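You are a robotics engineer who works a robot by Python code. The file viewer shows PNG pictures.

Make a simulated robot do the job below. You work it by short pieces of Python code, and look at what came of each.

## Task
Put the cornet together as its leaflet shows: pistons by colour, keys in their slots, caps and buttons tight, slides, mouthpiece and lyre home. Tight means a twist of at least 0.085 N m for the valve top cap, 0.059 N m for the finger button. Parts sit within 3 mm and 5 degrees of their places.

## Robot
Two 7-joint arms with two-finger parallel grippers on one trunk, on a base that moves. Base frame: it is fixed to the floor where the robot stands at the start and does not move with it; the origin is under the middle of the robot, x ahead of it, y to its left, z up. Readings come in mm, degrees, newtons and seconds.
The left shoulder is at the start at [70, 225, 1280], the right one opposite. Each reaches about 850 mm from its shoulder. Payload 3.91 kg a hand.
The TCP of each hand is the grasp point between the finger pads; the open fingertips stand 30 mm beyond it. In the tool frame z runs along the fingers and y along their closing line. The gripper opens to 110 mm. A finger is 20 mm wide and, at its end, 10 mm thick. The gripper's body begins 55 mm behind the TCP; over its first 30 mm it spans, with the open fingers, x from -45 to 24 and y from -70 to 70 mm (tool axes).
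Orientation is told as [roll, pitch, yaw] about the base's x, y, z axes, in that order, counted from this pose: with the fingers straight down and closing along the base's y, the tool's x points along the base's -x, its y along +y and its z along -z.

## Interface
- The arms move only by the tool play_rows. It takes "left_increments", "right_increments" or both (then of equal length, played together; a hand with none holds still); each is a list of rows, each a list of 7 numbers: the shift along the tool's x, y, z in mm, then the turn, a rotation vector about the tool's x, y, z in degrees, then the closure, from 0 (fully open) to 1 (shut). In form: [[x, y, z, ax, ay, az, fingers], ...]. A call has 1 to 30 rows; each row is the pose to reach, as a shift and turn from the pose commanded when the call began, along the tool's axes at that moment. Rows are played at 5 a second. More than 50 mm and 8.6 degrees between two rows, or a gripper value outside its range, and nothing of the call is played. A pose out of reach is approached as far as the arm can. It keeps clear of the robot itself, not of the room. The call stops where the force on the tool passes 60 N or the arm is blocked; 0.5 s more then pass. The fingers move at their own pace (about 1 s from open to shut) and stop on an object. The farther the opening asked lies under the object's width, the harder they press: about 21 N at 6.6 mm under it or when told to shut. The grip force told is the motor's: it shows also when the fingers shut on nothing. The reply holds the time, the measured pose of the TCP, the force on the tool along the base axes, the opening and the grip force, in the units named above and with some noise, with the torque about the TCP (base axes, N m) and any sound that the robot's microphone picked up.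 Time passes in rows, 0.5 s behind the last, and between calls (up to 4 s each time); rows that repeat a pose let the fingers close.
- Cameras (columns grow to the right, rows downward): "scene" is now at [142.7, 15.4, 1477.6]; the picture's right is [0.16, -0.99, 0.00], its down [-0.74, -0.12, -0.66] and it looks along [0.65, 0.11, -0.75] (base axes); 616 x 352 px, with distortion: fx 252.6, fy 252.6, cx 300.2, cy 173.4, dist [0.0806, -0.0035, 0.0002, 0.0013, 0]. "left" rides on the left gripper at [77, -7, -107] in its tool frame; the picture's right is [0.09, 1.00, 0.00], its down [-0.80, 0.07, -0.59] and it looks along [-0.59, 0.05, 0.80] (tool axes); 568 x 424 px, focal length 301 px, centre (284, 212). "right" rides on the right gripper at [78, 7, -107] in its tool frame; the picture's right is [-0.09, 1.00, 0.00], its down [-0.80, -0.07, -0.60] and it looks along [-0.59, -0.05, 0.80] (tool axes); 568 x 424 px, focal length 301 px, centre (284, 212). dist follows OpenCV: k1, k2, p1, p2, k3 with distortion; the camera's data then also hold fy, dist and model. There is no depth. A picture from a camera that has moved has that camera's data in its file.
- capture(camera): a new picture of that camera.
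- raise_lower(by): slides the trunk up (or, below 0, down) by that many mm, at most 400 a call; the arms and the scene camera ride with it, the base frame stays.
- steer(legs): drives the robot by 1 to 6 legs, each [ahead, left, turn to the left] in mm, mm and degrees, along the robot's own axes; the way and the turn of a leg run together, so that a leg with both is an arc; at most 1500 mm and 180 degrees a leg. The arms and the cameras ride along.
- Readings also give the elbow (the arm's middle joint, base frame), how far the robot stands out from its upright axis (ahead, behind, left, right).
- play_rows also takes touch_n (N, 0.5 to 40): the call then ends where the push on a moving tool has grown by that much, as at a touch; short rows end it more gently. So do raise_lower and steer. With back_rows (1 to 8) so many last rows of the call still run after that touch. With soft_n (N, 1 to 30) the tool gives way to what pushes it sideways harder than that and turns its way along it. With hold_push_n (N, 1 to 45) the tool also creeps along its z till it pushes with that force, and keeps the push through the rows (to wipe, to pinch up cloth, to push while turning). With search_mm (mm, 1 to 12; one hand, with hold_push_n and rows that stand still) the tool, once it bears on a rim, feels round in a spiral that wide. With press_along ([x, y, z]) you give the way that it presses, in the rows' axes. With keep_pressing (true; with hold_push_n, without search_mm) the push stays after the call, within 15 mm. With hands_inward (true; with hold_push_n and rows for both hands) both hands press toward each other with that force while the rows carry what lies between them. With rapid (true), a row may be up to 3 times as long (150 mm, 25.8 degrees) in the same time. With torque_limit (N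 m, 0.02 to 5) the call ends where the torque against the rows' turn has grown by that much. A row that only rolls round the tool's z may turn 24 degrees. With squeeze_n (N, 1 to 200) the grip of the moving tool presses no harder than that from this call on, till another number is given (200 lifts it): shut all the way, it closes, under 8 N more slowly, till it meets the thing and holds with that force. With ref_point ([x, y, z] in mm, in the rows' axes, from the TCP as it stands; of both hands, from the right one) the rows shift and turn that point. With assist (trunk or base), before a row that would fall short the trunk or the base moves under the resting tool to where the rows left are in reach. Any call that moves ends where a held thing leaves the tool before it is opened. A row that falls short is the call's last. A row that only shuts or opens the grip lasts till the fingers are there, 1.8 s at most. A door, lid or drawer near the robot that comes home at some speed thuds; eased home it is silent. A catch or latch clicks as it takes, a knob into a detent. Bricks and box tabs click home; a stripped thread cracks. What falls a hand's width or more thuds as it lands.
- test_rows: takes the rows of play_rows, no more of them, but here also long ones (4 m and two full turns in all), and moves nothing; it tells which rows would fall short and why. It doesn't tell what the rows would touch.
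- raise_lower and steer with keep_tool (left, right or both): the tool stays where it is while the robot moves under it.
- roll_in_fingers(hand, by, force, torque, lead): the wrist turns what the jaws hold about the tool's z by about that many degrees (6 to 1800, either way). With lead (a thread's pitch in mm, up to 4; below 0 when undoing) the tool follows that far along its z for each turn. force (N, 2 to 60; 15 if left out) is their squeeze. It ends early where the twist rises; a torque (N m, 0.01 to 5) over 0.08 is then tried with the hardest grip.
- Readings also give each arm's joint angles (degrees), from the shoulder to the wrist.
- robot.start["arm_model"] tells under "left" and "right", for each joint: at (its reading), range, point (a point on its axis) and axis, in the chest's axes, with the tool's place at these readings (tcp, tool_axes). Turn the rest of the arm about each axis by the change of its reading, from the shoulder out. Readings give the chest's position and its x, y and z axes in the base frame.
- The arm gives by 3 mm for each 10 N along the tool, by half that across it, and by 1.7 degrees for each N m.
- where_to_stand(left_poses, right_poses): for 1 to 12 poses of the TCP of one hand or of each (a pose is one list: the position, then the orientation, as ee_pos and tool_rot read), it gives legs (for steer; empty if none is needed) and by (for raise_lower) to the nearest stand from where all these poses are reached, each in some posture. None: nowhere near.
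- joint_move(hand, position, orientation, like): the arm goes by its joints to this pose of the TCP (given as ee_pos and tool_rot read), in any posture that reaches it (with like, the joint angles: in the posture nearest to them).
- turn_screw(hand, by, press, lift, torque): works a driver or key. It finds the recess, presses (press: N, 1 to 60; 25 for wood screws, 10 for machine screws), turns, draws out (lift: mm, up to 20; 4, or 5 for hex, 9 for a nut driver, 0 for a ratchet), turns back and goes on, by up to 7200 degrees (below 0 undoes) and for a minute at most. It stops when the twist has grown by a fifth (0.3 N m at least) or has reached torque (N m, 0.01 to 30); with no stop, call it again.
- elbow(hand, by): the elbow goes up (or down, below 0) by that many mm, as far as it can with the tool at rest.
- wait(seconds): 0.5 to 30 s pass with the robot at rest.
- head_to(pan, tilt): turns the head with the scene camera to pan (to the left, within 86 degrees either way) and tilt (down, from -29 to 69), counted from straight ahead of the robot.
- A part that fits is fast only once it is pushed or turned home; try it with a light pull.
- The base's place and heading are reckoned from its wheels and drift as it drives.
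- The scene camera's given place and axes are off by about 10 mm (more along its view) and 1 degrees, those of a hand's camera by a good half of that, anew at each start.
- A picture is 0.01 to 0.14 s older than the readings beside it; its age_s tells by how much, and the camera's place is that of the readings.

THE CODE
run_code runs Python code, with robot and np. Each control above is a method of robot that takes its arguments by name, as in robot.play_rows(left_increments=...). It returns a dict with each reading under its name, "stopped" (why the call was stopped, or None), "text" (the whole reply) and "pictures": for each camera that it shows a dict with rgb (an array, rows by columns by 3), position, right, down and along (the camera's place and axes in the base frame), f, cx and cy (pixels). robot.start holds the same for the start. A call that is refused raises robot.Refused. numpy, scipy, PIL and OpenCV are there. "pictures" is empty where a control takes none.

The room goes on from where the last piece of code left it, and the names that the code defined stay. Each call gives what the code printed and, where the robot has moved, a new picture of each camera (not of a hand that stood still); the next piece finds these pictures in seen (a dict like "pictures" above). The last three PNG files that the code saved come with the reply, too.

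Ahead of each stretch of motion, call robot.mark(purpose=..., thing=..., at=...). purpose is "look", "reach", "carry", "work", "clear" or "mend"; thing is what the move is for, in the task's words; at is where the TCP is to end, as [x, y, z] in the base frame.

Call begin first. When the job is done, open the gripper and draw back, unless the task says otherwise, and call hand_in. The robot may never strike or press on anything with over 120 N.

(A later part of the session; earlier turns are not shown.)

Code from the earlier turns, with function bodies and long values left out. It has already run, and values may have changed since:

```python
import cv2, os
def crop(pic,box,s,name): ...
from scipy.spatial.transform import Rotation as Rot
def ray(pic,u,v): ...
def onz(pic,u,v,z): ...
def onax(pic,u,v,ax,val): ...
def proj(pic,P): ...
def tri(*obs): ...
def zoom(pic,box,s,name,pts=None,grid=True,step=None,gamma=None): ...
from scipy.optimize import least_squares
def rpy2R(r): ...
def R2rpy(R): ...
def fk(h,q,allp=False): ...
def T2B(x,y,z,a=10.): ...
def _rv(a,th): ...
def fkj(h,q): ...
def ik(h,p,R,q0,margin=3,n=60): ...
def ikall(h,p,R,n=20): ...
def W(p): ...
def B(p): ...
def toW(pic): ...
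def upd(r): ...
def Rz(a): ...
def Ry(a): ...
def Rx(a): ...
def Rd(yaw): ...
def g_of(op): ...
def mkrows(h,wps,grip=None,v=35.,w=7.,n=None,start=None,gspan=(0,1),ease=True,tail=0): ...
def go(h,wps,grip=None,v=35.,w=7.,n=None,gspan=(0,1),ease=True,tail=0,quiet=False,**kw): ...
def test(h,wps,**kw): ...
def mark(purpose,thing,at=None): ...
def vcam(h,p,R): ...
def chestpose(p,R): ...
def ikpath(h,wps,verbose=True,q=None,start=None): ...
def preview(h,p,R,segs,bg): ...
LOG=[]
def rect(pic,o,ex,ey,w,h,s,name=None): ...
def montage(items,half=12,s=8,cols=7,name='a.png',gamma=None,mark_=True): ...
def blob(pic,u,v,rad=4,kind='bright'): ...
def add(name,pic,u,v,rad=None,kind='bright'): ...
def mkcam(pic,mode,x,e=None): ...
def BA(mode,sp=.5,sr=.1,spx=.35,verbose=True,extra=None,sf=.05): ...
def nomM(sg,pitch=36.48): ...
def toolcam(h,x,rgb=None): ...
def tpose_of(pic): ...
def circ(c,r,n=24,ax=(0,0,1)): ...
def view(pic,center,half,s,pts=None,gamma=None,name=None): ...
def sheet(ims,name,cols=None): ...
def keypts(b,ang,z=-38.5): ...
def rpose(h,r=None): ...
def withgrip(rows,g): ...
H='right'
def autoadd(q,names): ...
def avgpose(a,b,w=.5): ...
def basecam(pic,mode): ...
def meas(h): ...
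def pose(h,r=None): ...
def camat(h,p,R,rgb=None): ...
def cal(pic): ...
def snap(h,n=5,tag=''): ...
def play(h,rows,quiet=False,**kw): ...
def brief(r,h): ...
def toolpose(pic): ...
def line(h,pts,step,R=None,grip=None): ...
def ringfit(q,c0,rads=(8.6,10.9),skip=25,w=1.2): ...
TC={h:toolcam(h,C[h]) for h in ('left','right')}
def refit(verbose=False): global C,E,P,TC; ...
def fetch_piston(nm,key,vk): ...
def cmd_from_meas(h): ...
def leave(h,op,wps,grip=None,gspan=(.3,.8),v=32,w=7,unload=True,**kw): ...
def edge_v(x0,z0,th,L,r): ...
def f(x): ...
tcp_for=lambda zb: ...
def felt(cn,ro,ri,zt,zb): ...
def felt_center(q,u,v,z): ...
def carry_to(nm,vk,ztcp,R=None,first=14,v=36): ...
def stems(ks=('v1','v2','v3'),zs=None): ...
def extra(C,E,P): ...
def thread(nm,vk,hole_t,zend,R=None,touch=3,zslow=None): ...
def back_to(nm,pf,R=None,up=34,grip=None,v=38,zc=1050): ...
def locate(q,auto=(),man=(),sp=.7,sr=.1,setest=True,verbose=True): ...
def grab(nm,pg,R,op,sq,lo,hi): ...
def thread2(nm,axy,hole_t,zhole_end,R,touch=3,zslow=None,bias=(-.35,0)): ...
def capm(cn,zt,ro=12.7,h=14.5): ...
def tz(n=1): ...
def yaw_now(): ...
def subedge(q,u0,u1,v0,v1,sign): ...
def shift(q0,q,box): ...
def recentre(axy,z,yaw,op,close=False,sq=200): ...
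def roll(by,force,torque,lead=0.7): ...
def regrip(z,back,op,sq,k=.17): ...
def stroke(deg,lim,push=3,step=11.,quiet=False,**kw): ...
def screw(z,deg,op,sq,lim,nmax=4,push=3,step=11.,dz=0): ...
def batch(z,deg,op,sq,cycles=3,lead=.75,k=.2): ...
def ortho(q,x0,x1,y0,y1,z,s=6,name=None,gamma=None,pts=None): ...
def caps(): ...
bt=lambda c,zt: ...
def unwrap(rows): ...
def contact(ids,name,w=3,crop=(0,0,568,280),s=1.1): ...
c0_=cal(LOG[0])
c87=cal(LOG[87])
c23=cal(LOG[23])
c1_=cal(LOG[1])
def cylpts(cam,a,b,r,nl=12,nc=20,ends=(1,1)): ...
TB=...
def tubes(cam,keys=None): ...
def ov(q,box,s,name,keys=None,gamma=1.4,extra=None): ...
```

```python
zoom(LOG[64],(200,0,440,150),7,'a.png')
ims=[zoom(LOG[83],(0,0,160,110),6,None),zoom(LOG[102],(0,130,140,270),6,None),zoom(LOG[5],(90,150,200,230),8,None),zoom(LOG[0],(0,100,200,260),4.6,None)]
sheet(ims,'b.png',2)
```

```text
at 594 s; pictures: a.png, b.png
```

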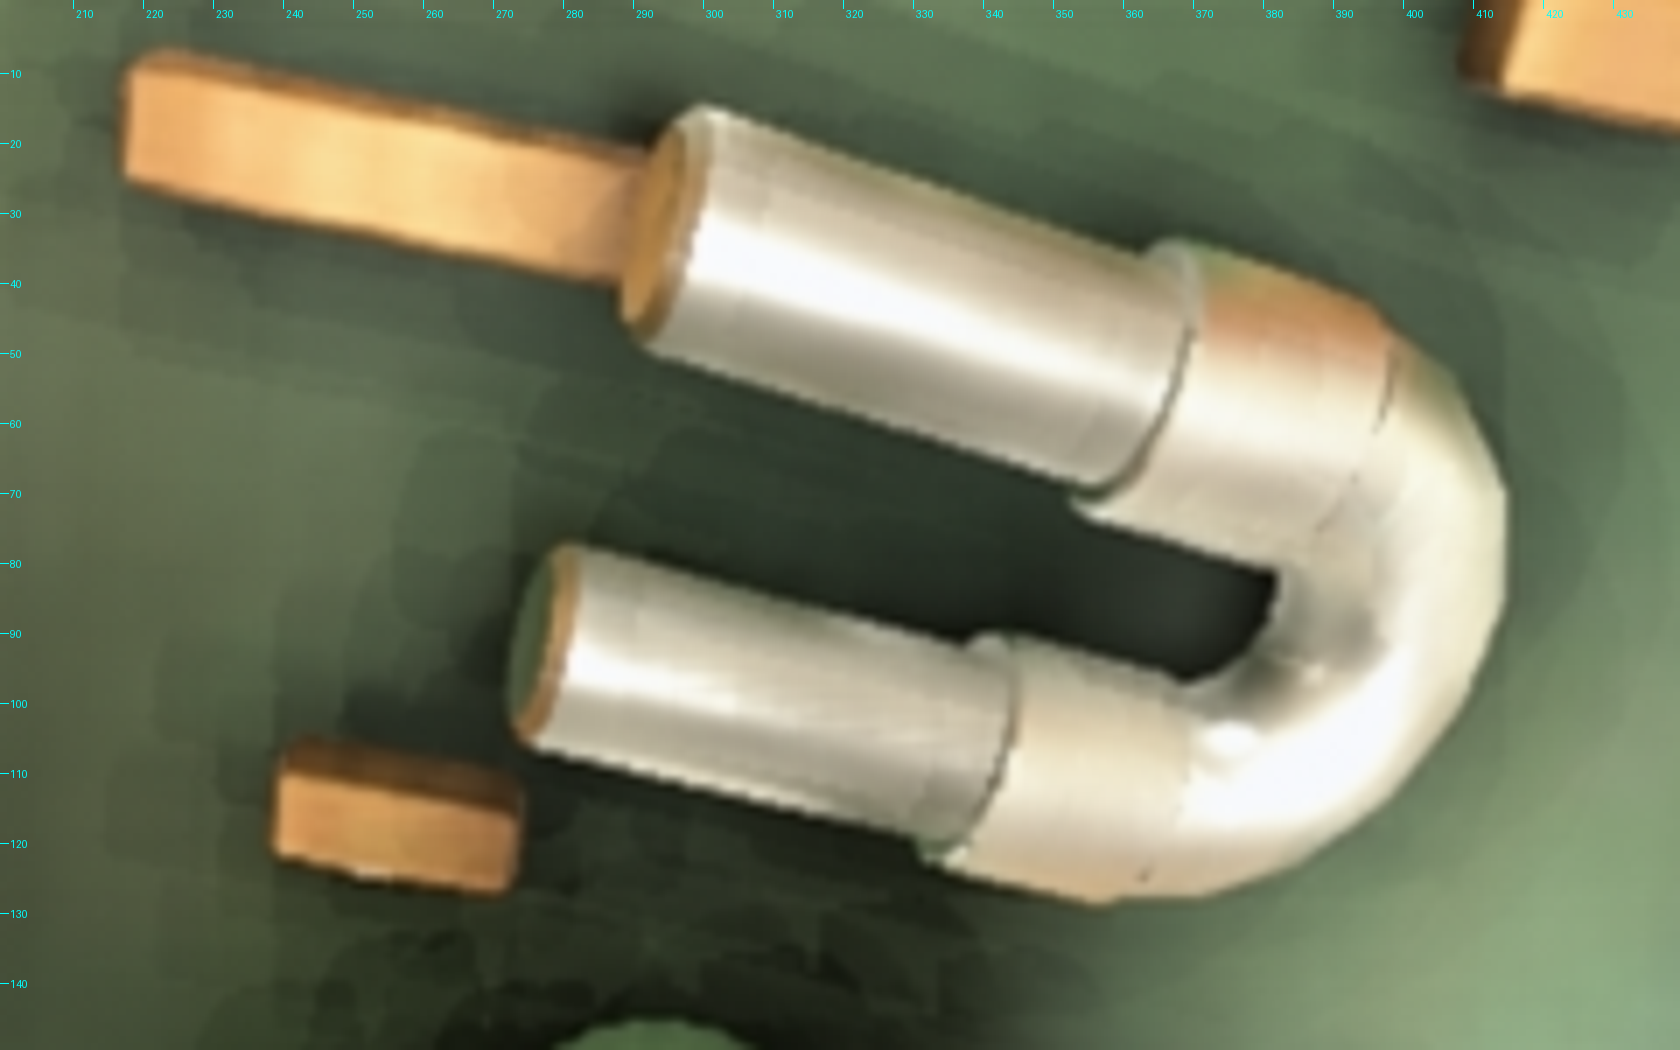

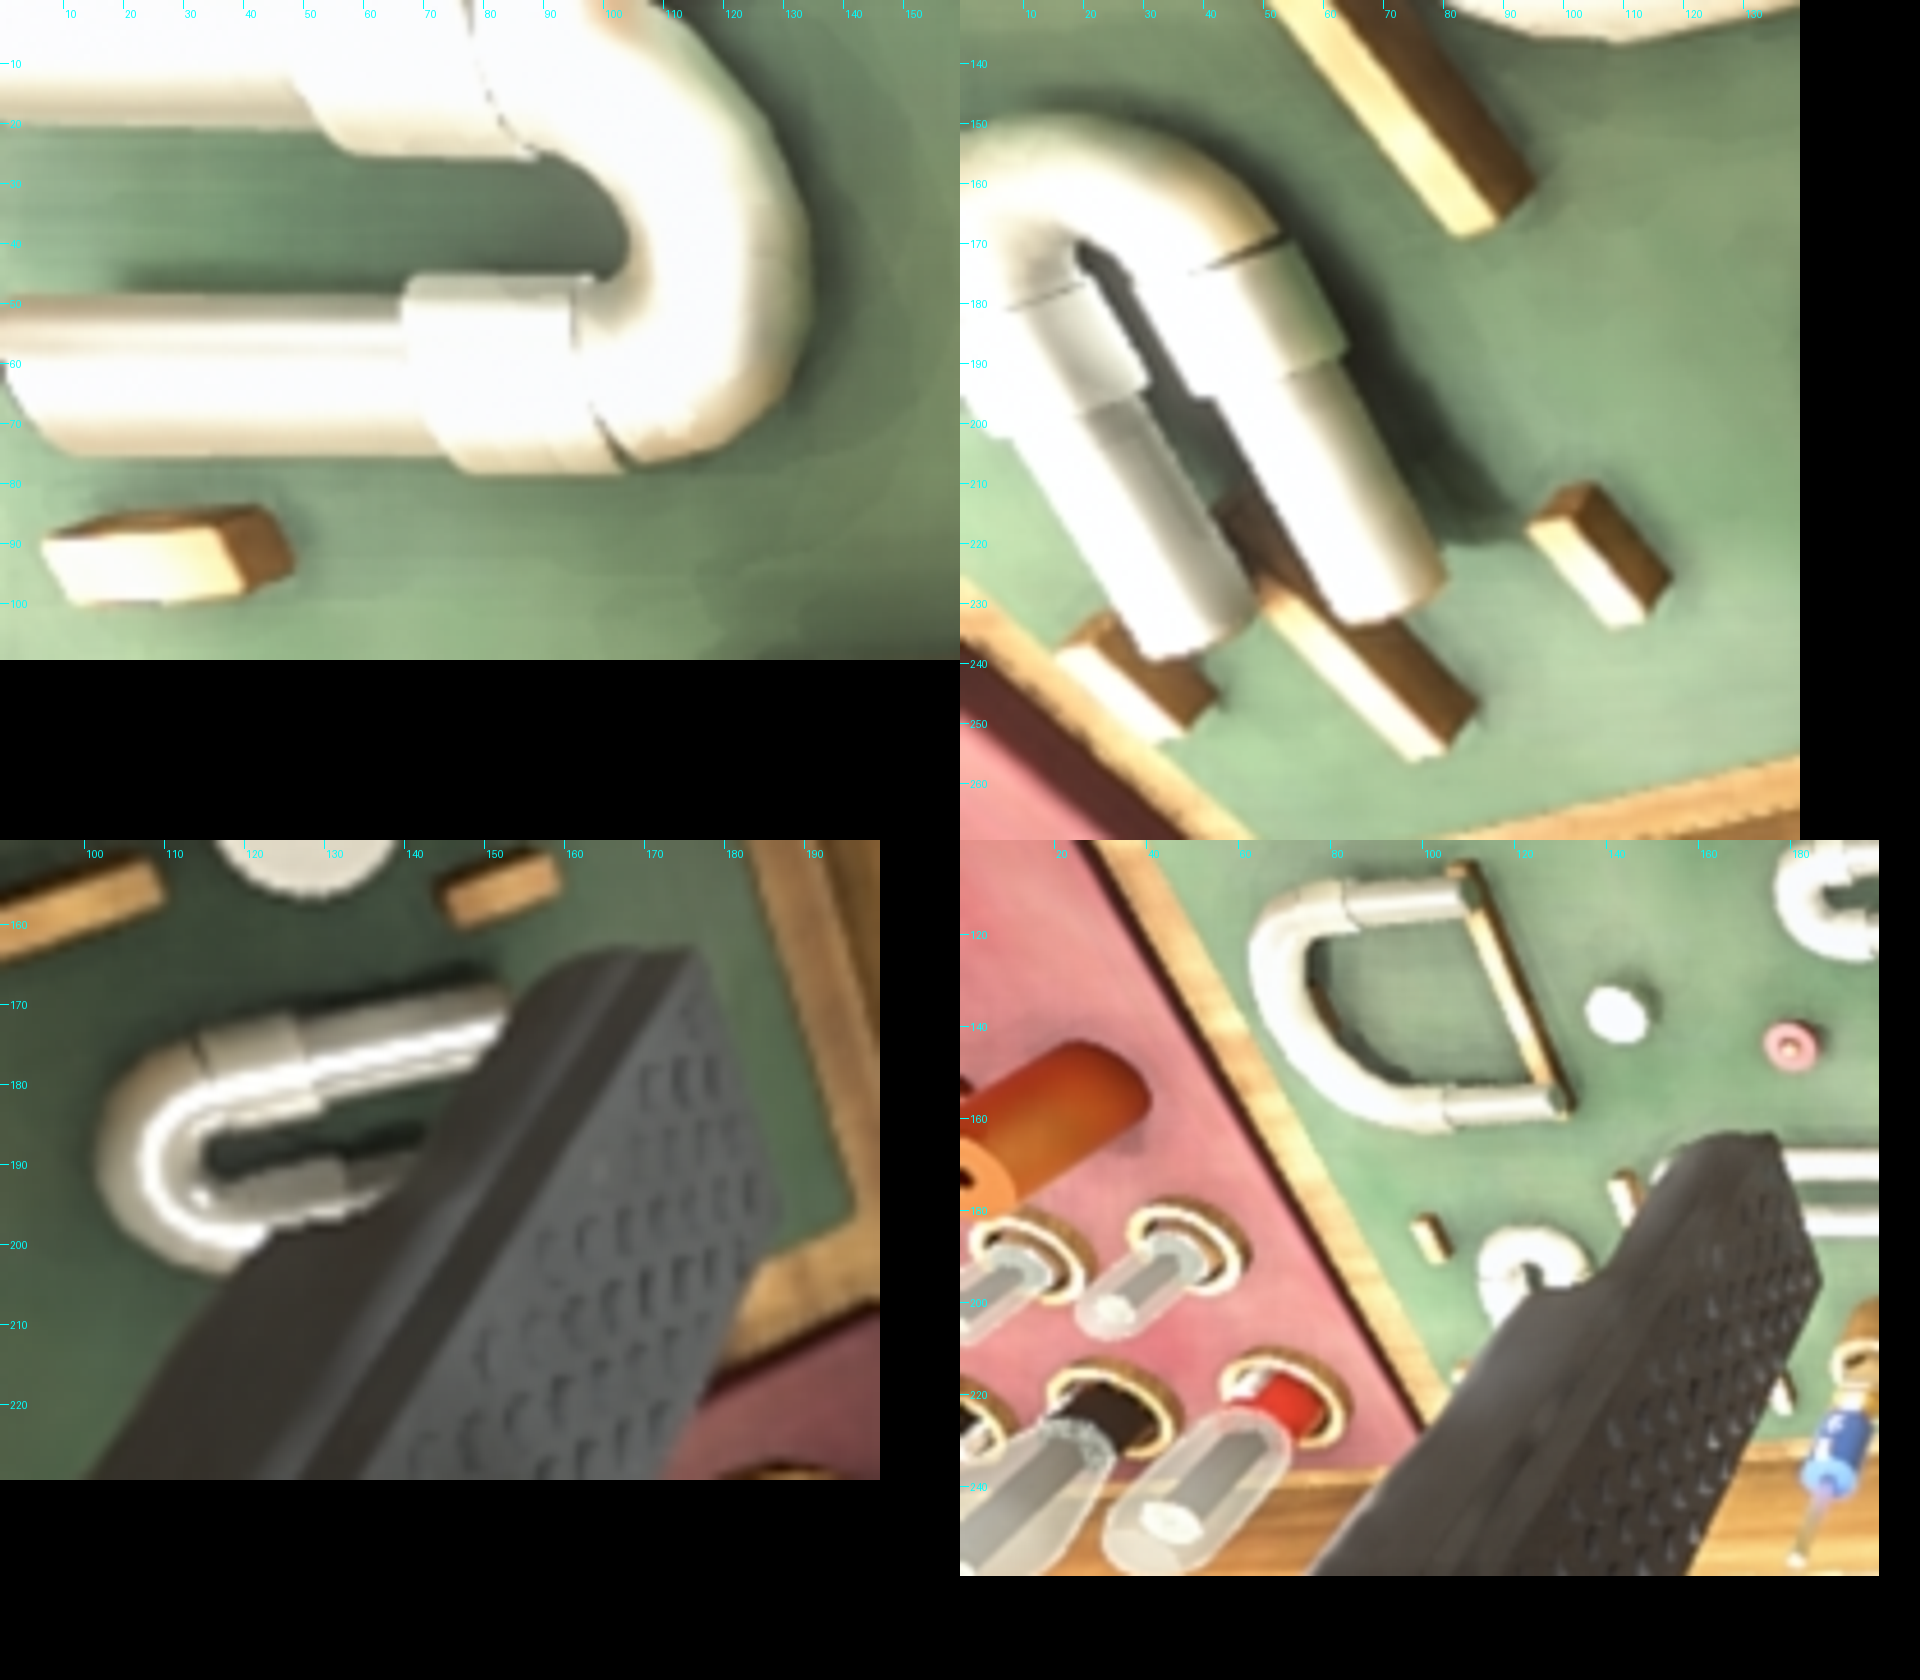

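```python
from scipy.ndimage import map_coordinates, gaussian_filter
def sl_center(d):
    S,Li,Lo=d['S'],d['Li'],d['Lo'];C_=[];Rr=[];Tn=[];Id=[]
    for sg in (1,-1):
        for u in np.linspace(2,Li-2,max(5,int(Li/3))): C_.append([-u,sg*S/2,0]);Rr.append(d['ri']);Tn.append([1,0,0]);Id.append(0)
        for u in np.linspace(Li+2,Li+Lo-1.5,max(3,int(Lo/3))): C_.append([-u,sg*S/2,0]);Rr.append(d['ro']);Tn.append([1,0,0]);Id.append(1)
    for f in np.linspace(12,168,max(11,int(S/2.5))):
        f=np.radians(f);C_.append([-Li-Lo-S/2*np.sin(f),S/2*np.cos(f),0]);Rr.append(d['rb']);Tn.append([-np.cos(f),-np.sin(f),0]);Id.append(2)
    return np.array(C_),np.array(Rr),np.array(Tn,float),np.array(Id)
def sl_outline(cam,d,O,R):
    C_,Rr,Tn,Id=sl_center(d);Cw=O+C_@R.T;Tw=Tn@R.T
    o=cam['position']-Cw;o=o-Tw*(o*Tw).sum(1)[:,None];D=np.linalg.norm(o,axis=1);e1=o/D[:,None];e2=np.cross(Tw,e1);cs=Rr/D;sn=np.sqrt(1-np.minimum(cs*cs,.99))
    X=[];N=[]
    for sg in (1,-1):
        nn=cs[:,None]*e1+sg*sn[:,None]*e2;X.append(Cw+Rr[:,None]*nn);N.append(nn)
    for sg in (1,-1):
        c=O+R@[0,sg*d['S']/2,0];v=cam['position']-c;al=v@R[:,0];v=v-R[:,0]*al;v/=np.linalg.norm(v);w=np.cross(R[:,0],v)
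        s_=-1 if al>0 else 1
        th=np.radians([-40,-20,0,20,40]);X.append(c+(d['ri']-.15)*(s_*np.cos(th)[:,None]*v+np.sin(th)[:,None]*w));N.append(np.tile(R[:,0],(5,1)))
    return np.vstack(X),np.vstack(N)
def sl_visible(cam,d,O,R,X):
    dd=dict(d);C_,Rr,Tn,Id=sl_center(d);Cw=O+C_@R.T
    v=X-cam['position'];v/=np.linalg.norm(v,axis=1)[:,None];w=Cw-cam['position']
    dist=np.linalg.norm(np.cross(v[:,None,:],w[None]),axis=2)-Rr[None]
    far=np.linalg.norm(X[:,None]-Cw[None],axis=2)>Rr[None]+4
    return ~((dist<.8)&far).any(1)
def edges(img,U,Nn,rad=2.5,thr=5.,pol=0):
    ts=np.arange(-rad-1,rad+1.01,.25);Pn=U[:,None,:]+ts[None,:,None]*Nn[:,None,:];Tt=np.c_[-Nn[:,1],Nn[:,0]]
    vals=0
    for k in (-1,0,1):
        Q=Pn+k*Tt[:,None,:];vals=vals+np.stack([map_coordinates(img[...,c],[Q[...,1],Q[...,0]],order=1,mode='nearest') for c in range(3)],-1)/3
    g=vals[:,4:]-vals[:,:-4];m=np.linalg.norm(g,axis=2)/np.sqrt(3) if not pol else pol*g.mean(2);tt=ts[2:-2]
    j=m.argmax(1);ok=(m.max(1)>thr)&(j>0)&(j<len(tt)-1)
    out=np.zeros(len(U))
    for i in range(len(U)):
        lo=max(0,j[i]-3);hi=min(len(tt),j[i]+4);w=np.maximum(m[i,lo:hi]-.5*m[i,j[i]],1e-6);out[i]=(w*tt[lo:hi]).sum()/w.sum()
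    return U+out[:,None]*Nn,ok
def fingermask(U,op):
    # pixels hidden by the right hand's fingers or body (rough)
    hid=U[:,1]>260
    for sg in (1,-1):
        pts=[[x,sg*(op/2+y),z] for x in (10.5,-10.5) for y,z in ((-.5,30.5),(9,30.5),(11,19),(11,3),(15.5,2),(16,-50),(-.5,-50))]
        hull=cv2.convexHull(np.float32(proj(TC['right'],np.array(pts))))
        hid|=np.array([cv2.pointPolygonTest(hull,(float(u),float(v)),True)>-2 for u,v in U])
    return hid
def slfit(views,d,O,R,free=(),its=(4,3,2,1.5),prior=None,verbose=True,camshift=.5,thr=5.):
    # views: list of (cam,opening or None)
    d=dict(d);O=np.array(O,float);sh=np.zeros((len(views),3));O0,R00=O.copy(),R.copy()
    for rad in its:
        ob=[]
        for k,(cam,op) in enumerate(views):
            X,N=sl_outline(cam,d,O+sh[k],R);U=proj(cam,X);Nn=proj(cam,X+.1*N)-U;Nn/=np.linalg.norm(Nn,axis=1)[:,None]+1e-9
            ok=sl_visible(cam,d,O+sh[k],R,X)&(U[:,0]>4)&(U[:,0]<563)&(U[:,1]>4)&(U[:,1]<419)
            if op is not None: ok&=~fingermask(U,op)
            Ue,o2=edges(np.sqrt(cam['rgb'].astype(float)*255),U,Nn,rad,thr);ob.append((ok&o2,Ue,Nn))
        def un(x):
            dd=dict(d)
            for j,k in enumerate(free): dd[k]=d[k]+x[6+j]
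            return dd,O+x[:3],Rot.from_rotvec(np.radians(x[3:6])).as_matrix()@R,x[6+len(free):].reshape(-1,3)
        cnt=sl_center(d)[0].shape[0]
        def f(x):
            dd,O1,R1,s1=un(x);res=[]
            for k,(cam,op) in enumerate(views):
                X,N=sl_outline(cam,dd,O1+s1[k],R1);ok,Ue,Nn=ob[k]
                if len(X)!=len(ok): return np.full(nres[0],1e3)
                res.append((((proj(cam,X)-Ue)*Nn).sum(1)/.4)[ok])
            res.append(s1.ravel()/camshift*3)
            if prior is not None:
                res.append(3*(R00.T@(O1-O0))/prior[:3]);res.append(3*np.degrees(Rot.from_matrix(R00.T@R1).as_rotvec())/prior[3:])
            return np.concatenate(res)
        x0=np.r_[np.zeros(6+len(free)),sh.ravel()];nres=[0];nres[0]=len(f(x0))
        so=least_squares(f,x0,loss='cauchy',f_scale=1.5,diff_step=None);d,O,R,sh=un(so.x)
    if verbose: print('O',O.round(2),'a',R[:,0].round(3).tolist(),'b',R[:,1].round(3).tolist(),{k:round(float(v),2) for k,v in d.items()},'n',[int(o[0].sum()) for o in ob],'med',np.median(np.abs(so.fun)*.4).round(2),'sh',sh.round(1).tolist())
    return d,O,R,sh
def slshow(cam,d,O,R,name=None,s=None,gamma=None,extra=None,pad=12):
    X,N=sl_outline(cam,d,O,R);X=np.vstack([X]+[O+(R@np.array([[-u,sg*d['S']/2+r_*np.cos(t),r_*np.sin(t)] for t in np.linspace(0,6.283,12,endpoint=False)]).T).T for sg in (1,-1) for u,r_ in ((d['Li'],d['ro']),)])
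    if extra is not None: X=np.vstack([X,extra])
    U=proj(cam,X);lo=np.maximum(U.min(0)-pad,0);hi=np.minimum(U.max(0)+pad,[568,424])
    s=s or min(10,620/max(hi-lo))
    return zoom(cam,(lo[0],lo[1],hi[0],hi[1]),s,name,pts=U,gamma=gamma)
def frame(a,b):
    a=np.array(a,float);a/=np.linalg.norm(a);b=np.array(b,float);b-=a*(a@b);b/=np.linalg.norm(b);return np.c_[a,b,np.cross(a,b)]
SL={}
V=[(cal(LOG[i]),op) for i,op in ((33,30),(56,40),(75,30),(80,30))]
d,O,R,sh=slfit(V,dict(S=22,Li=18,Lo=8,ri=5.4,ro=6.6,rb=6.4),[706.5,-2.5,815.3],frame([0,1,0],[-1,0,0]),free=('S','Lo','ri','ro','rb'))
SL['s2']=(d,O,R)
sheet([slshow(c,d,O+s_,R) for (c,_),s_ in zip(V,sh)],'a.png',2)
c=cal(LOG[102]);print(onz(c,206,54,815.3),onz(c,220,100,815.3),onz(c,108,73,815.3),onz(c,135,118,815.3))
c=cal(LOG[64]);c2=cal(LOG[102]);print(tri((c,293,33),(c2,38,233)),tri((c,277.5,92),(c2,70,228)),tri((c,362,52),(c2,15,197)),tri((c,338,106),(c2,50,191)))
c=cal(LOG[84]);c2=cal(LOG[0]);print(tri((c,230.5,128),(c2,129,156.5)),tri((c,378,117),(c2,109,111)),tri((c,214,45),(c2,106,157.5)),tri((c,388,28),(c2,84,114)))
```

```text
O [706.14  -5.02 817.51] a [-0.03, 0.998, 0.051] b [-1.0, -0.03, 0.004] {'S': 21.7, 'Li': 18.0, 'Lo': 5.73, 'ri': 5.63, 'ro': 7.07, 'rb': 6.33} n [50, 58, 67, 59] med 0.22 sh [[-0.1, 0.0, -0.0], [-0.2, -0.0, -0.1], [0.1, 0.0, 1.0], [0.2, -1.0, 2.0]]
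[792.86 -28.42 815.3 ] [814.5  -30.65 815.3 ] [786.95 -78.5  815.3 ] [810.39 -78.4  815.3 ]
(array([ 858.38, -177.15,  825.04]), [0.78, 0.78]) (array([ 860.84, -155.56,  823.78]), [0.22, 0.22]) (array([ 831.78, -175.07,  820.45]), [0.14, 0.14]) (array([ 834.68, -153.07,  818.57]), [0.37, 0.37])
(array([ 758.7 , -127.43,  823.55]), [0.22, 0.22]) (array([ 696.01, -128.03,  823.81]), [0.56, 0.56]) (array([ 757.99, -159.11,  824.91]), [0.55, 0.55]) (array([ 696.62, -159.98,  825.9 ]), [0.53, 0.53])
at 594 s; pictures: a.png
```

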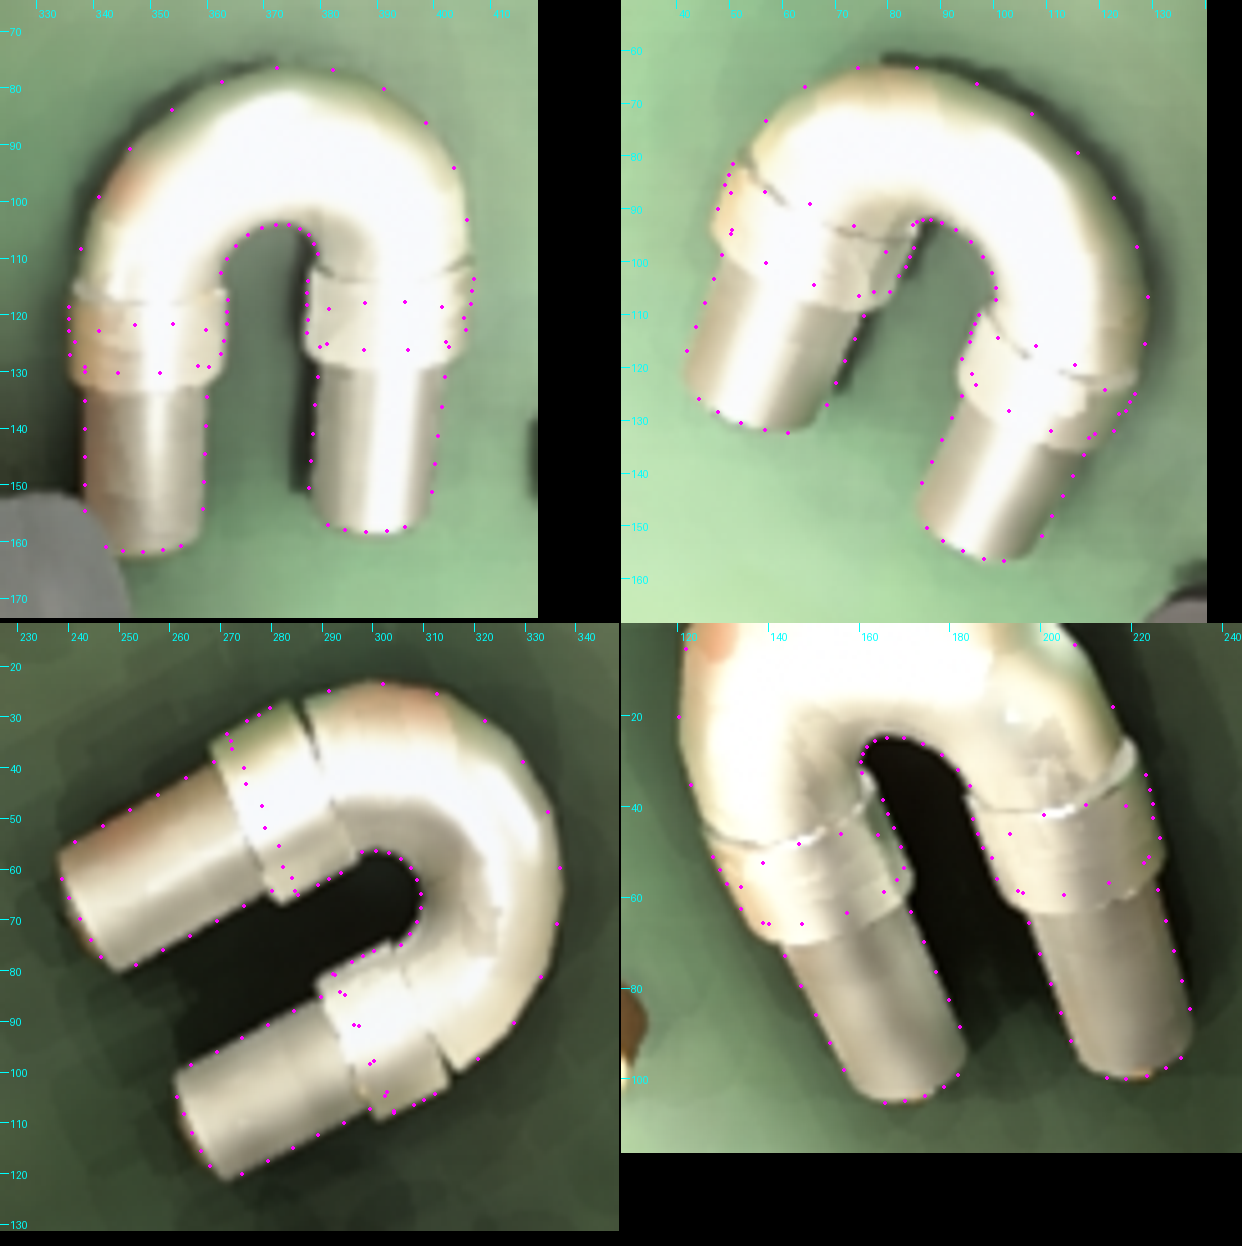

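```python
d,O,R=SL['s2'];d.update(Li=16,Lo=7.7,S=22)
V=[(cal(LOG[i]),op) for i,op in ((33,30),(56,40),(57,24),(75,30),(80,30))]
d,O,R,sh=slfit(V,d,O,R,free=('Lo','ri','ro','rb'),its=(2,1.5));SL['s2']=(d,O,R)
V3=[(cal(LOG[i]),op) for i,op in ((28,30),(29,17),(71,30),(102,23),(103,16))]
d,O,R,sh=slfit(V3,dict(S=24,Li=48,Lo=16,ri=5.6,ro=7,rb=6.4),[803.5,-29.5,815.5],frame([.1,1,0],[-1,0,0]),free=('S','Lo','ri','ro','rb'),its=(6,4,3,2,1.5));SL['s3']=(d,O,R)
sheet([slshow(c,d,O+s_,R) for (c,_),s_ in zip(V3,sh)],'a.png',3)
V1=[(cal(LOG[i]),op) for i,op in ((63,40),(64,24),(83,30),(84,16),(102,23))]
d,O,R,sh=slfit(V1,dict(S=24,Li=28,Lo=11,ri=5.6,ro=7,rb=6.4),[859.6,-166.3,824.4],frame([26.3,-2.3,4.9],[2.7,22,-1.5]),free=('S','Lo','ri','ro','rb'),its=(6,4,3,2,1.5));SL['s1']=(d,O,R)
sheet([slshow(c,d,O+s_,R) for (c,_),s_ in zip(V1,sh)],'b.png',3)
Vm=[(cal(LOG[i]),op) for i,op in ((63,40),(64,24),(83,30),(84,16),(0,110))]
d,O,R,sh=slfit(Vm,dict(S=62,Li=32,Lo=10,ri=5.6,ro=7,rb=6.4),[727.3,-127.7,823.7],frame([0,1,-.03],[-1,0,0]),free=('S','Lo','ri','ro','rb'),its=(6,4,3,2,1.5));SL['m']=(d,O,R)
sheet([slshow(c,d,O+s_,R) for (c,_),s_ in zip(Vm,sh)],'c.png',3)
```

```text
O [706.01  -4.63 814.94] a [-0.029, 0.998, 0.057] b [-1.0, -0.029, 0.0] {'S': 22.0, 'Li': 16.0, 'Lo': 8.08, 'ri': 5.69, 'ro': 7.15, 'rb': 6.42} n [53, 57, 37, 64, 57] med 0.23 sh [[-0.6, 0.9, 0.0], [0.7, 1.6, 0.0], [0.0, -0.0, -0.1], [-0.1, 0.1, 1.9], [1.0, -0.2, 2.9]]
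O [800.45 -32.16 818.44] a [0.074, 0.997, 0.015] b [-0.997, 0.074, 0.014] {'S': 21.53, 'Li': 48.0, 'Lo': 15.0, 'ri': 5.52, 'ro': 6.99, 'rb': 6.31} n [98, 106, 98, 100, 107] med 0.27 sh [[0.1, -0.3, 1.9], [-0.1, 0.0, 1.0], [-0.9, 0.1, 0.1], [1.9, 0.1, -1.7], [2.3, -0.1, -0.2]]
O [ 860.29 -166.47  824.52] a [0.975, -0.103, 0.195] b [0.12, 0.99, -0.075] {'S': 21.88, 'Li': 28.0, 'Lo': 11.36, 'ri': 5.62, 'ro': 7.05, 'rb': 6.37} n [78, 76, 53, 36, 67] med 0.17 sh [[-0.4, 0.7, 0.1], [0.0, -0.0, 0.1], [-0.1, -0.0, -0.0], [0.1, -0.7, -0.0], [0.8, 0.0, -0.4]]
O [ 727.11 -127.3   822.44] a [-0.0, 1.0, 0.009] b [-1.0, 0.0, -0.029] {'S': 61.46, 'Li': 32.0, 'Lo': 5.95, 'ri': 5.55, 'ro': 7.01, 'rb': 6.54} n [52, 33, 61, 61, 107] med 0.18 sh [[-0.2, 0.6, 0.0], [0.2, 0.0, -0.1], [-0.4, -0.1, 3.1], [0.1, -1.0, 2.4], [0.8, 0.1, -0.0]]
at 594 s; pictures: a.png, b.png, c.png
```

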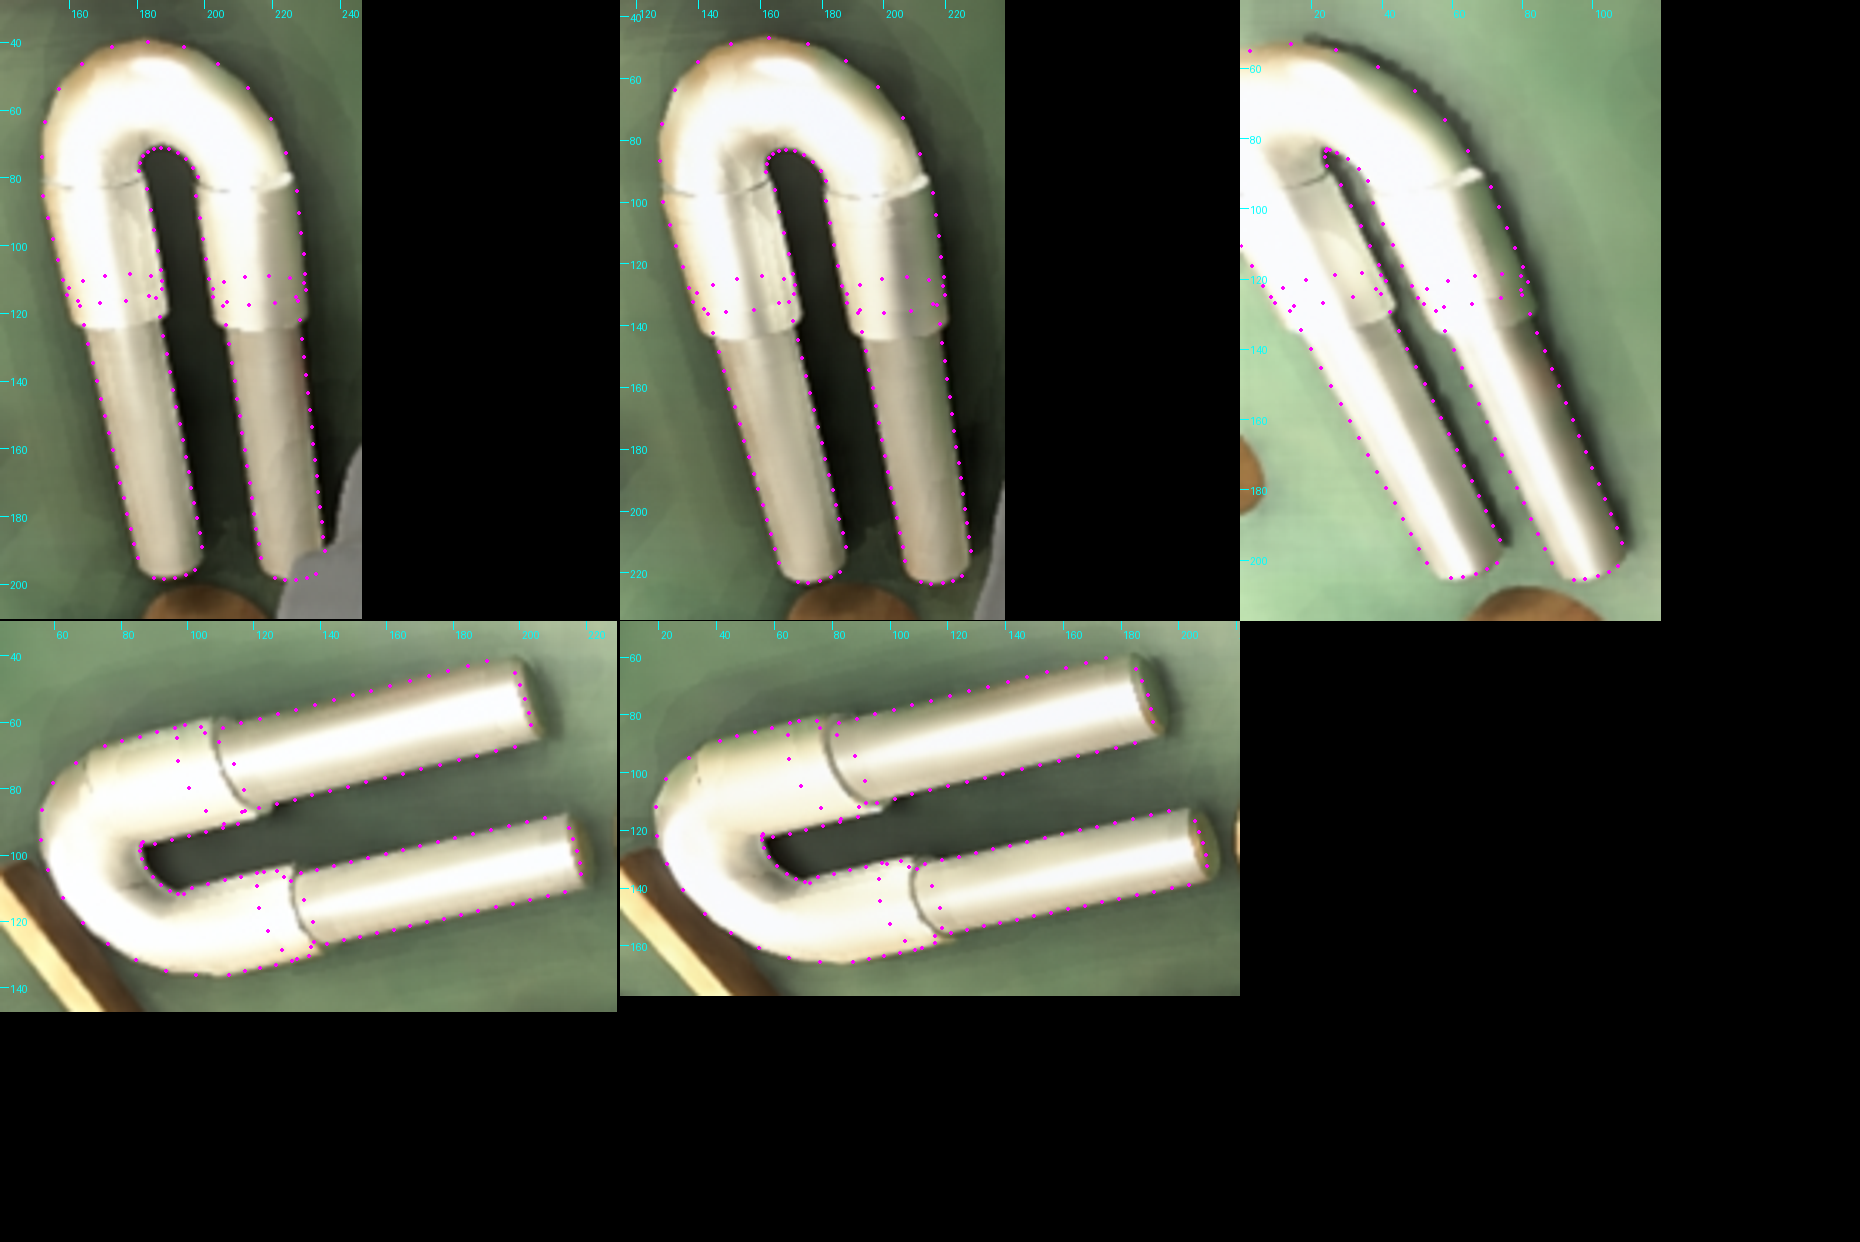

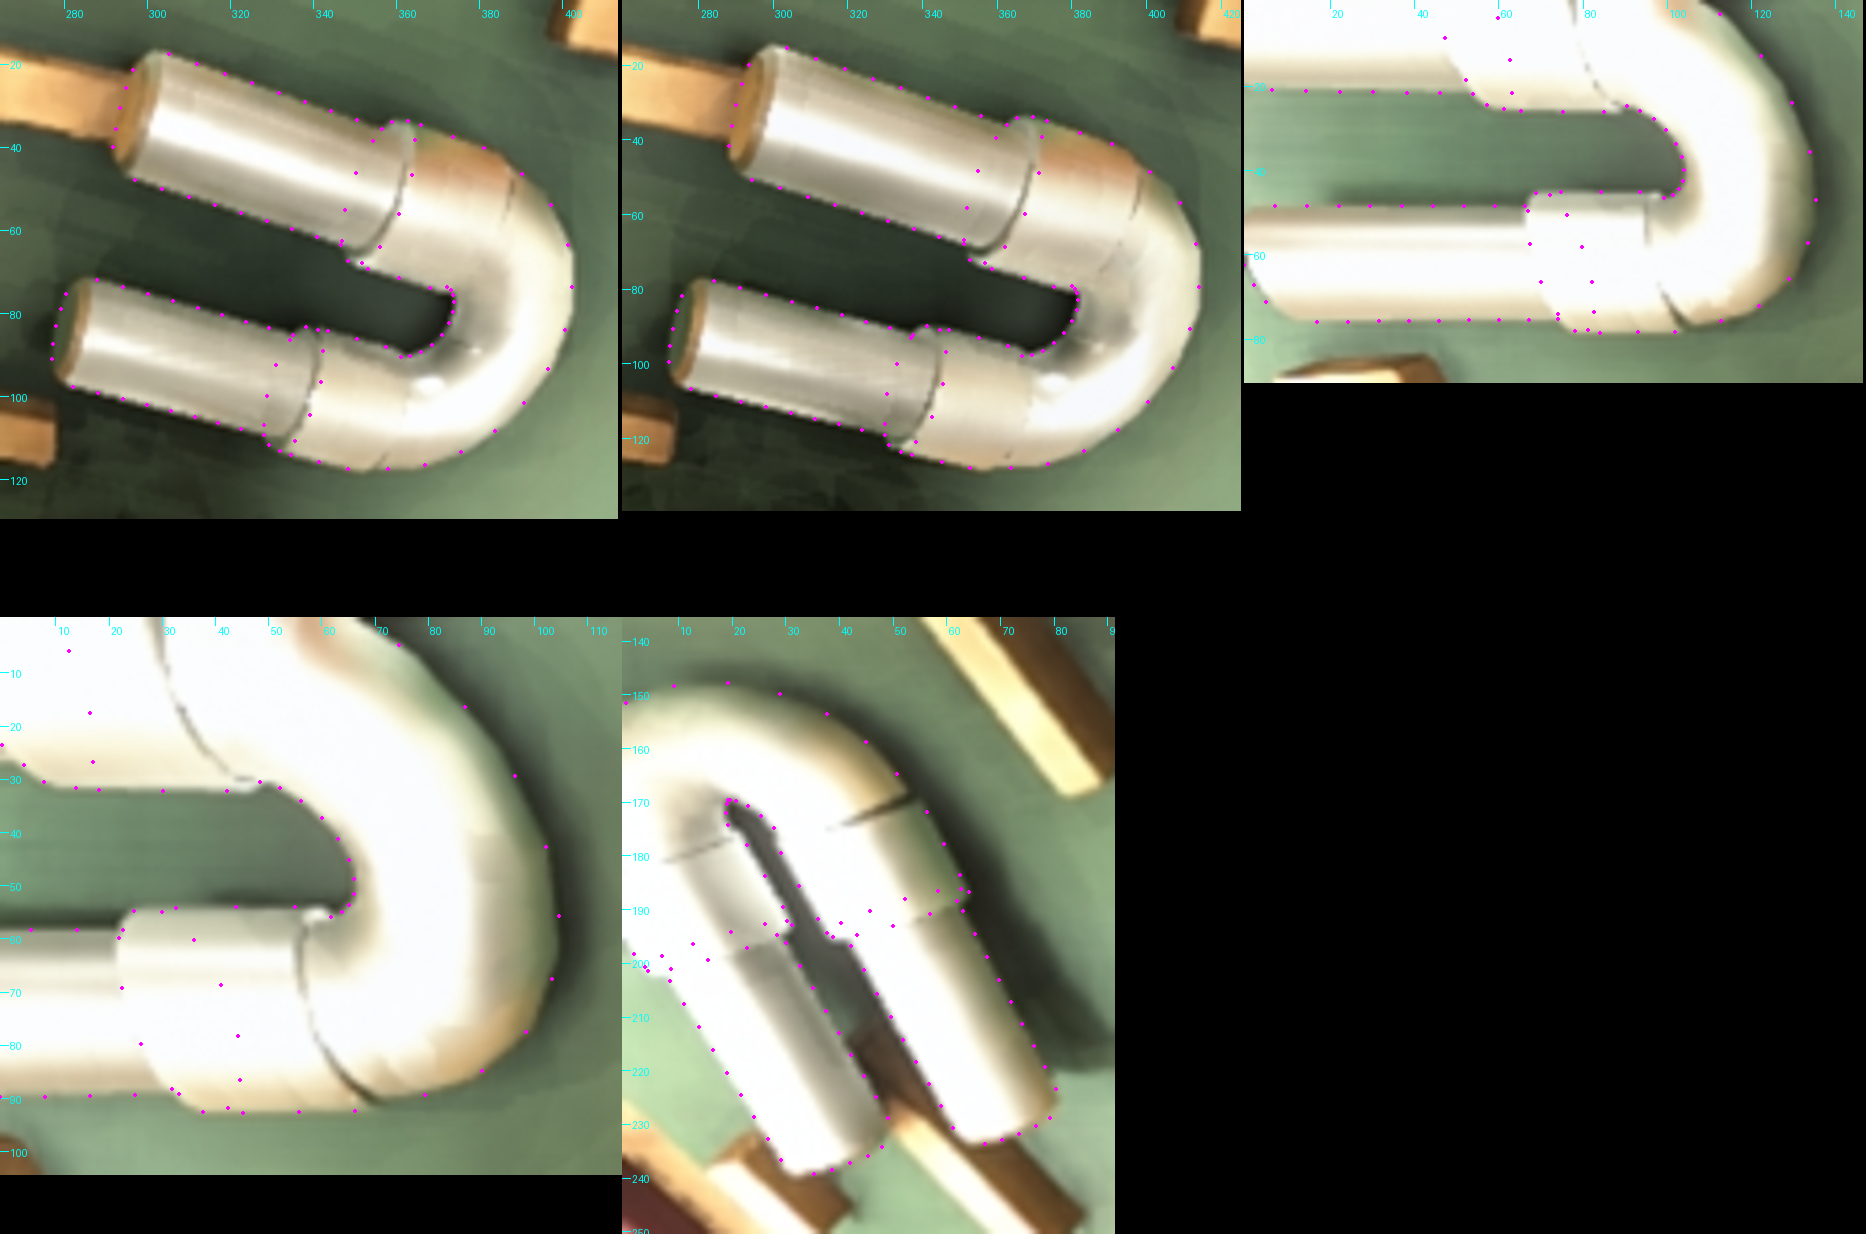

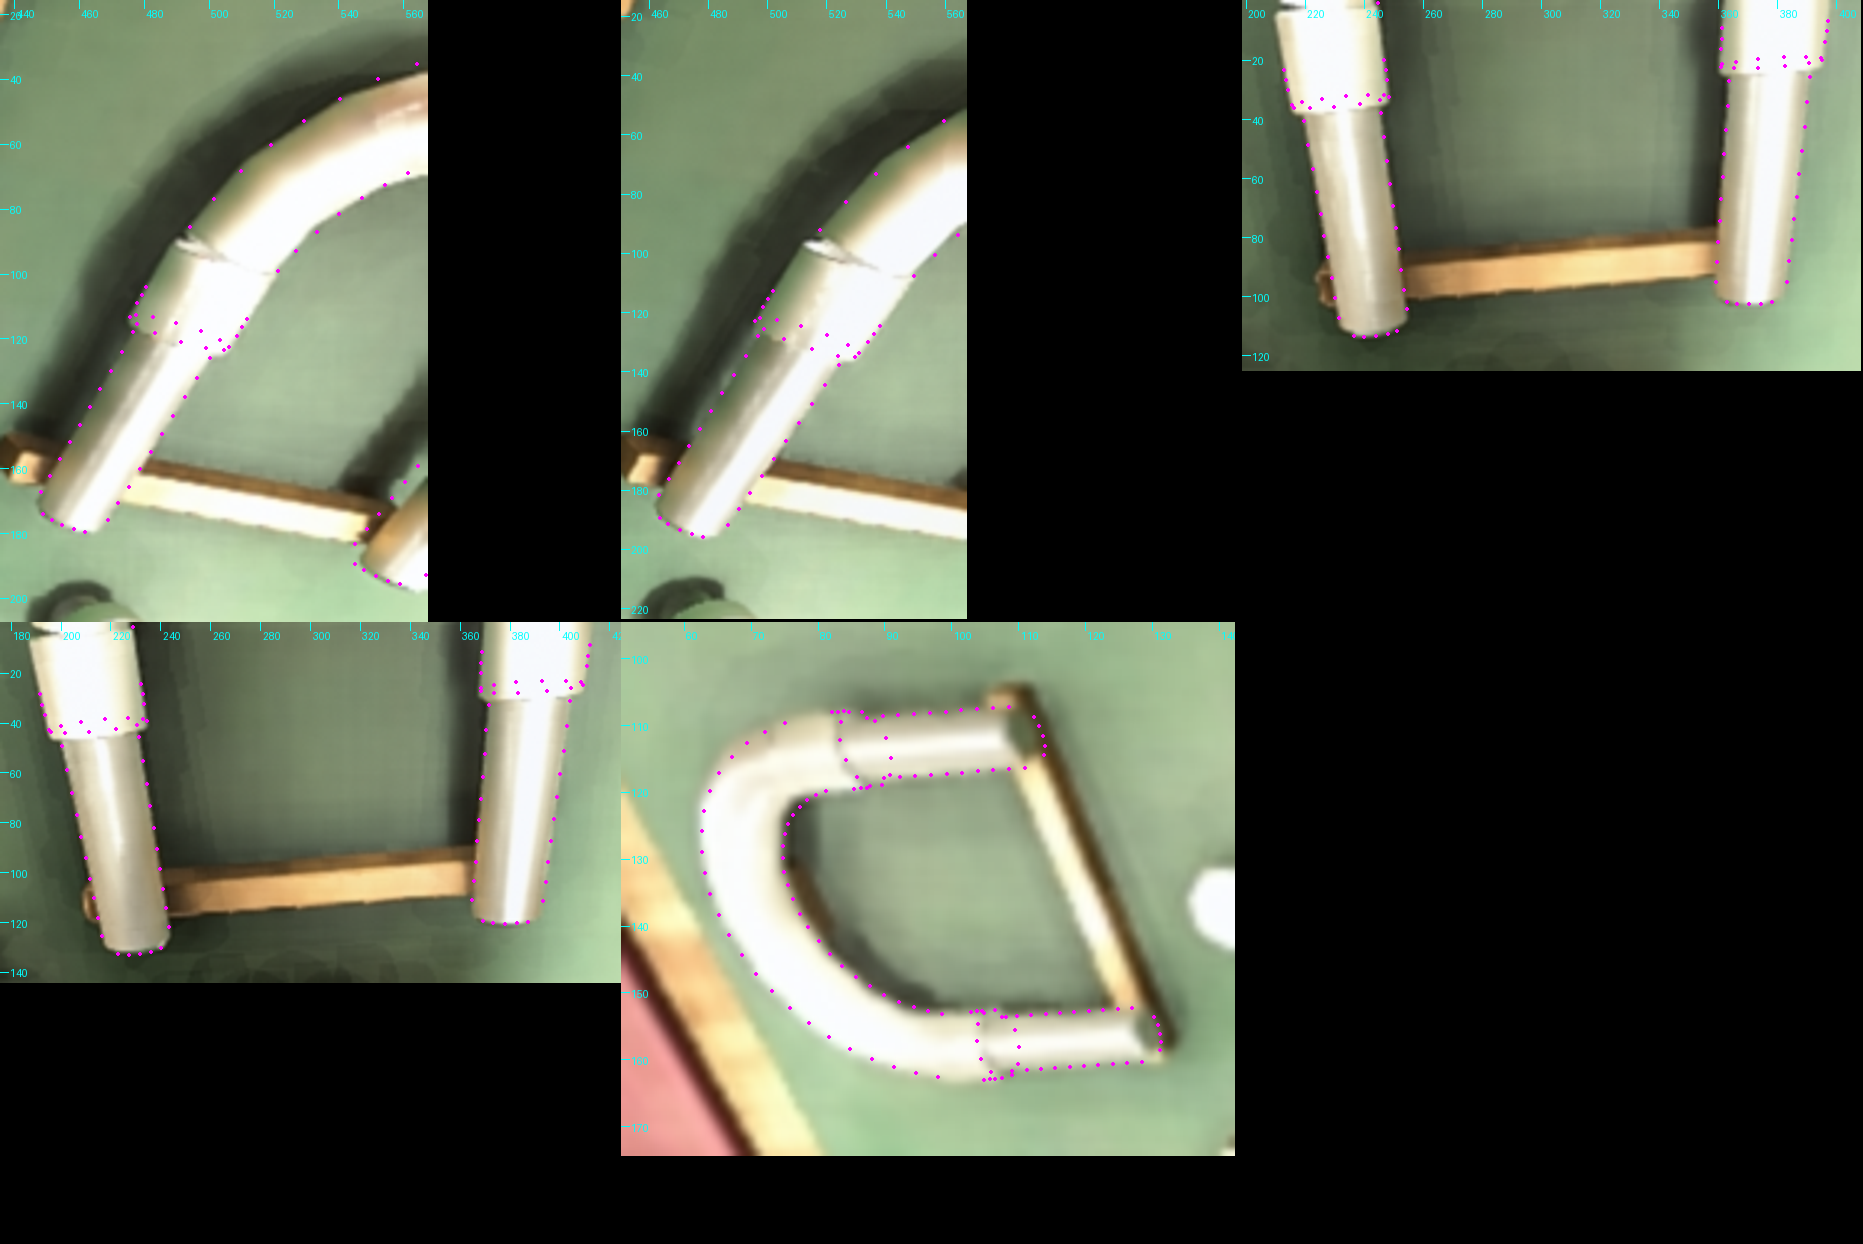

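```python
for uv in [(57,285),(555,262),(0,368),(568,285),(72,313),(537,294),(172,308),(425,298)]:
    print(uv,'z=-55',onz(TC[H],*uv,-55.).round(1),'x=24',onax(TC[H],*uv,0,24.).round(1))
ids=[i for i,l in enumerate(LOG) if l['h']=='scene'];print(ids)
ims=[zoom(LOG[111],(170,110,310,250),6,None),zoom(LOG[ids[-2]],(150,90,310,250),5.2,None),zoom(LOG[ids[-3]],(120,70,310,250),4.6,None),zoom(LOG[ids[0]],(0,60,616,352),1.45,None,step=50)]
sheet(ims,'a.png',2)
zoom(LOG[80],(0,250,568,424),3,'b.png',gamma=.6)
```

```text
(57, 285) z=-55 [ 21.9 -55.7 -55. ] x=24 [ 24.  -53.3 -56.9]
(555, 262) z=-55 [ 21.5  56.4 -55. ] x=24 [ 24.   53.8 -57.2]
(0, 368) z=-55 [-15.1 -94.5 -55. ] x=24 [ 24.  -52.  -75.3]
(568, 285) z=-55 [ 13.5  62.9 -55. ] x=24 [ 24.   52.2 -63.1]
(72, 313) z=-55 [ 11.1 -57.6 -55. ] x=24 [ 24.  -45.3 -64.6]
(537, 294) z=-55 [ 10.6  57.1 -55. ] x=24 [ 24.   45.3 -64.8]
(172, 308) z=-55 [ 11.3 -31.4 -55. ] x=24 [ 24.  -24.6 -64.4]
(425, 298) z=-55 [ 11.   30.9 -55. ] x=24 [ 24.   24.8 -64.6]
[2, 6, 13, 22, 25, 111]
at 594 s; pictures: a.png, b.png
```

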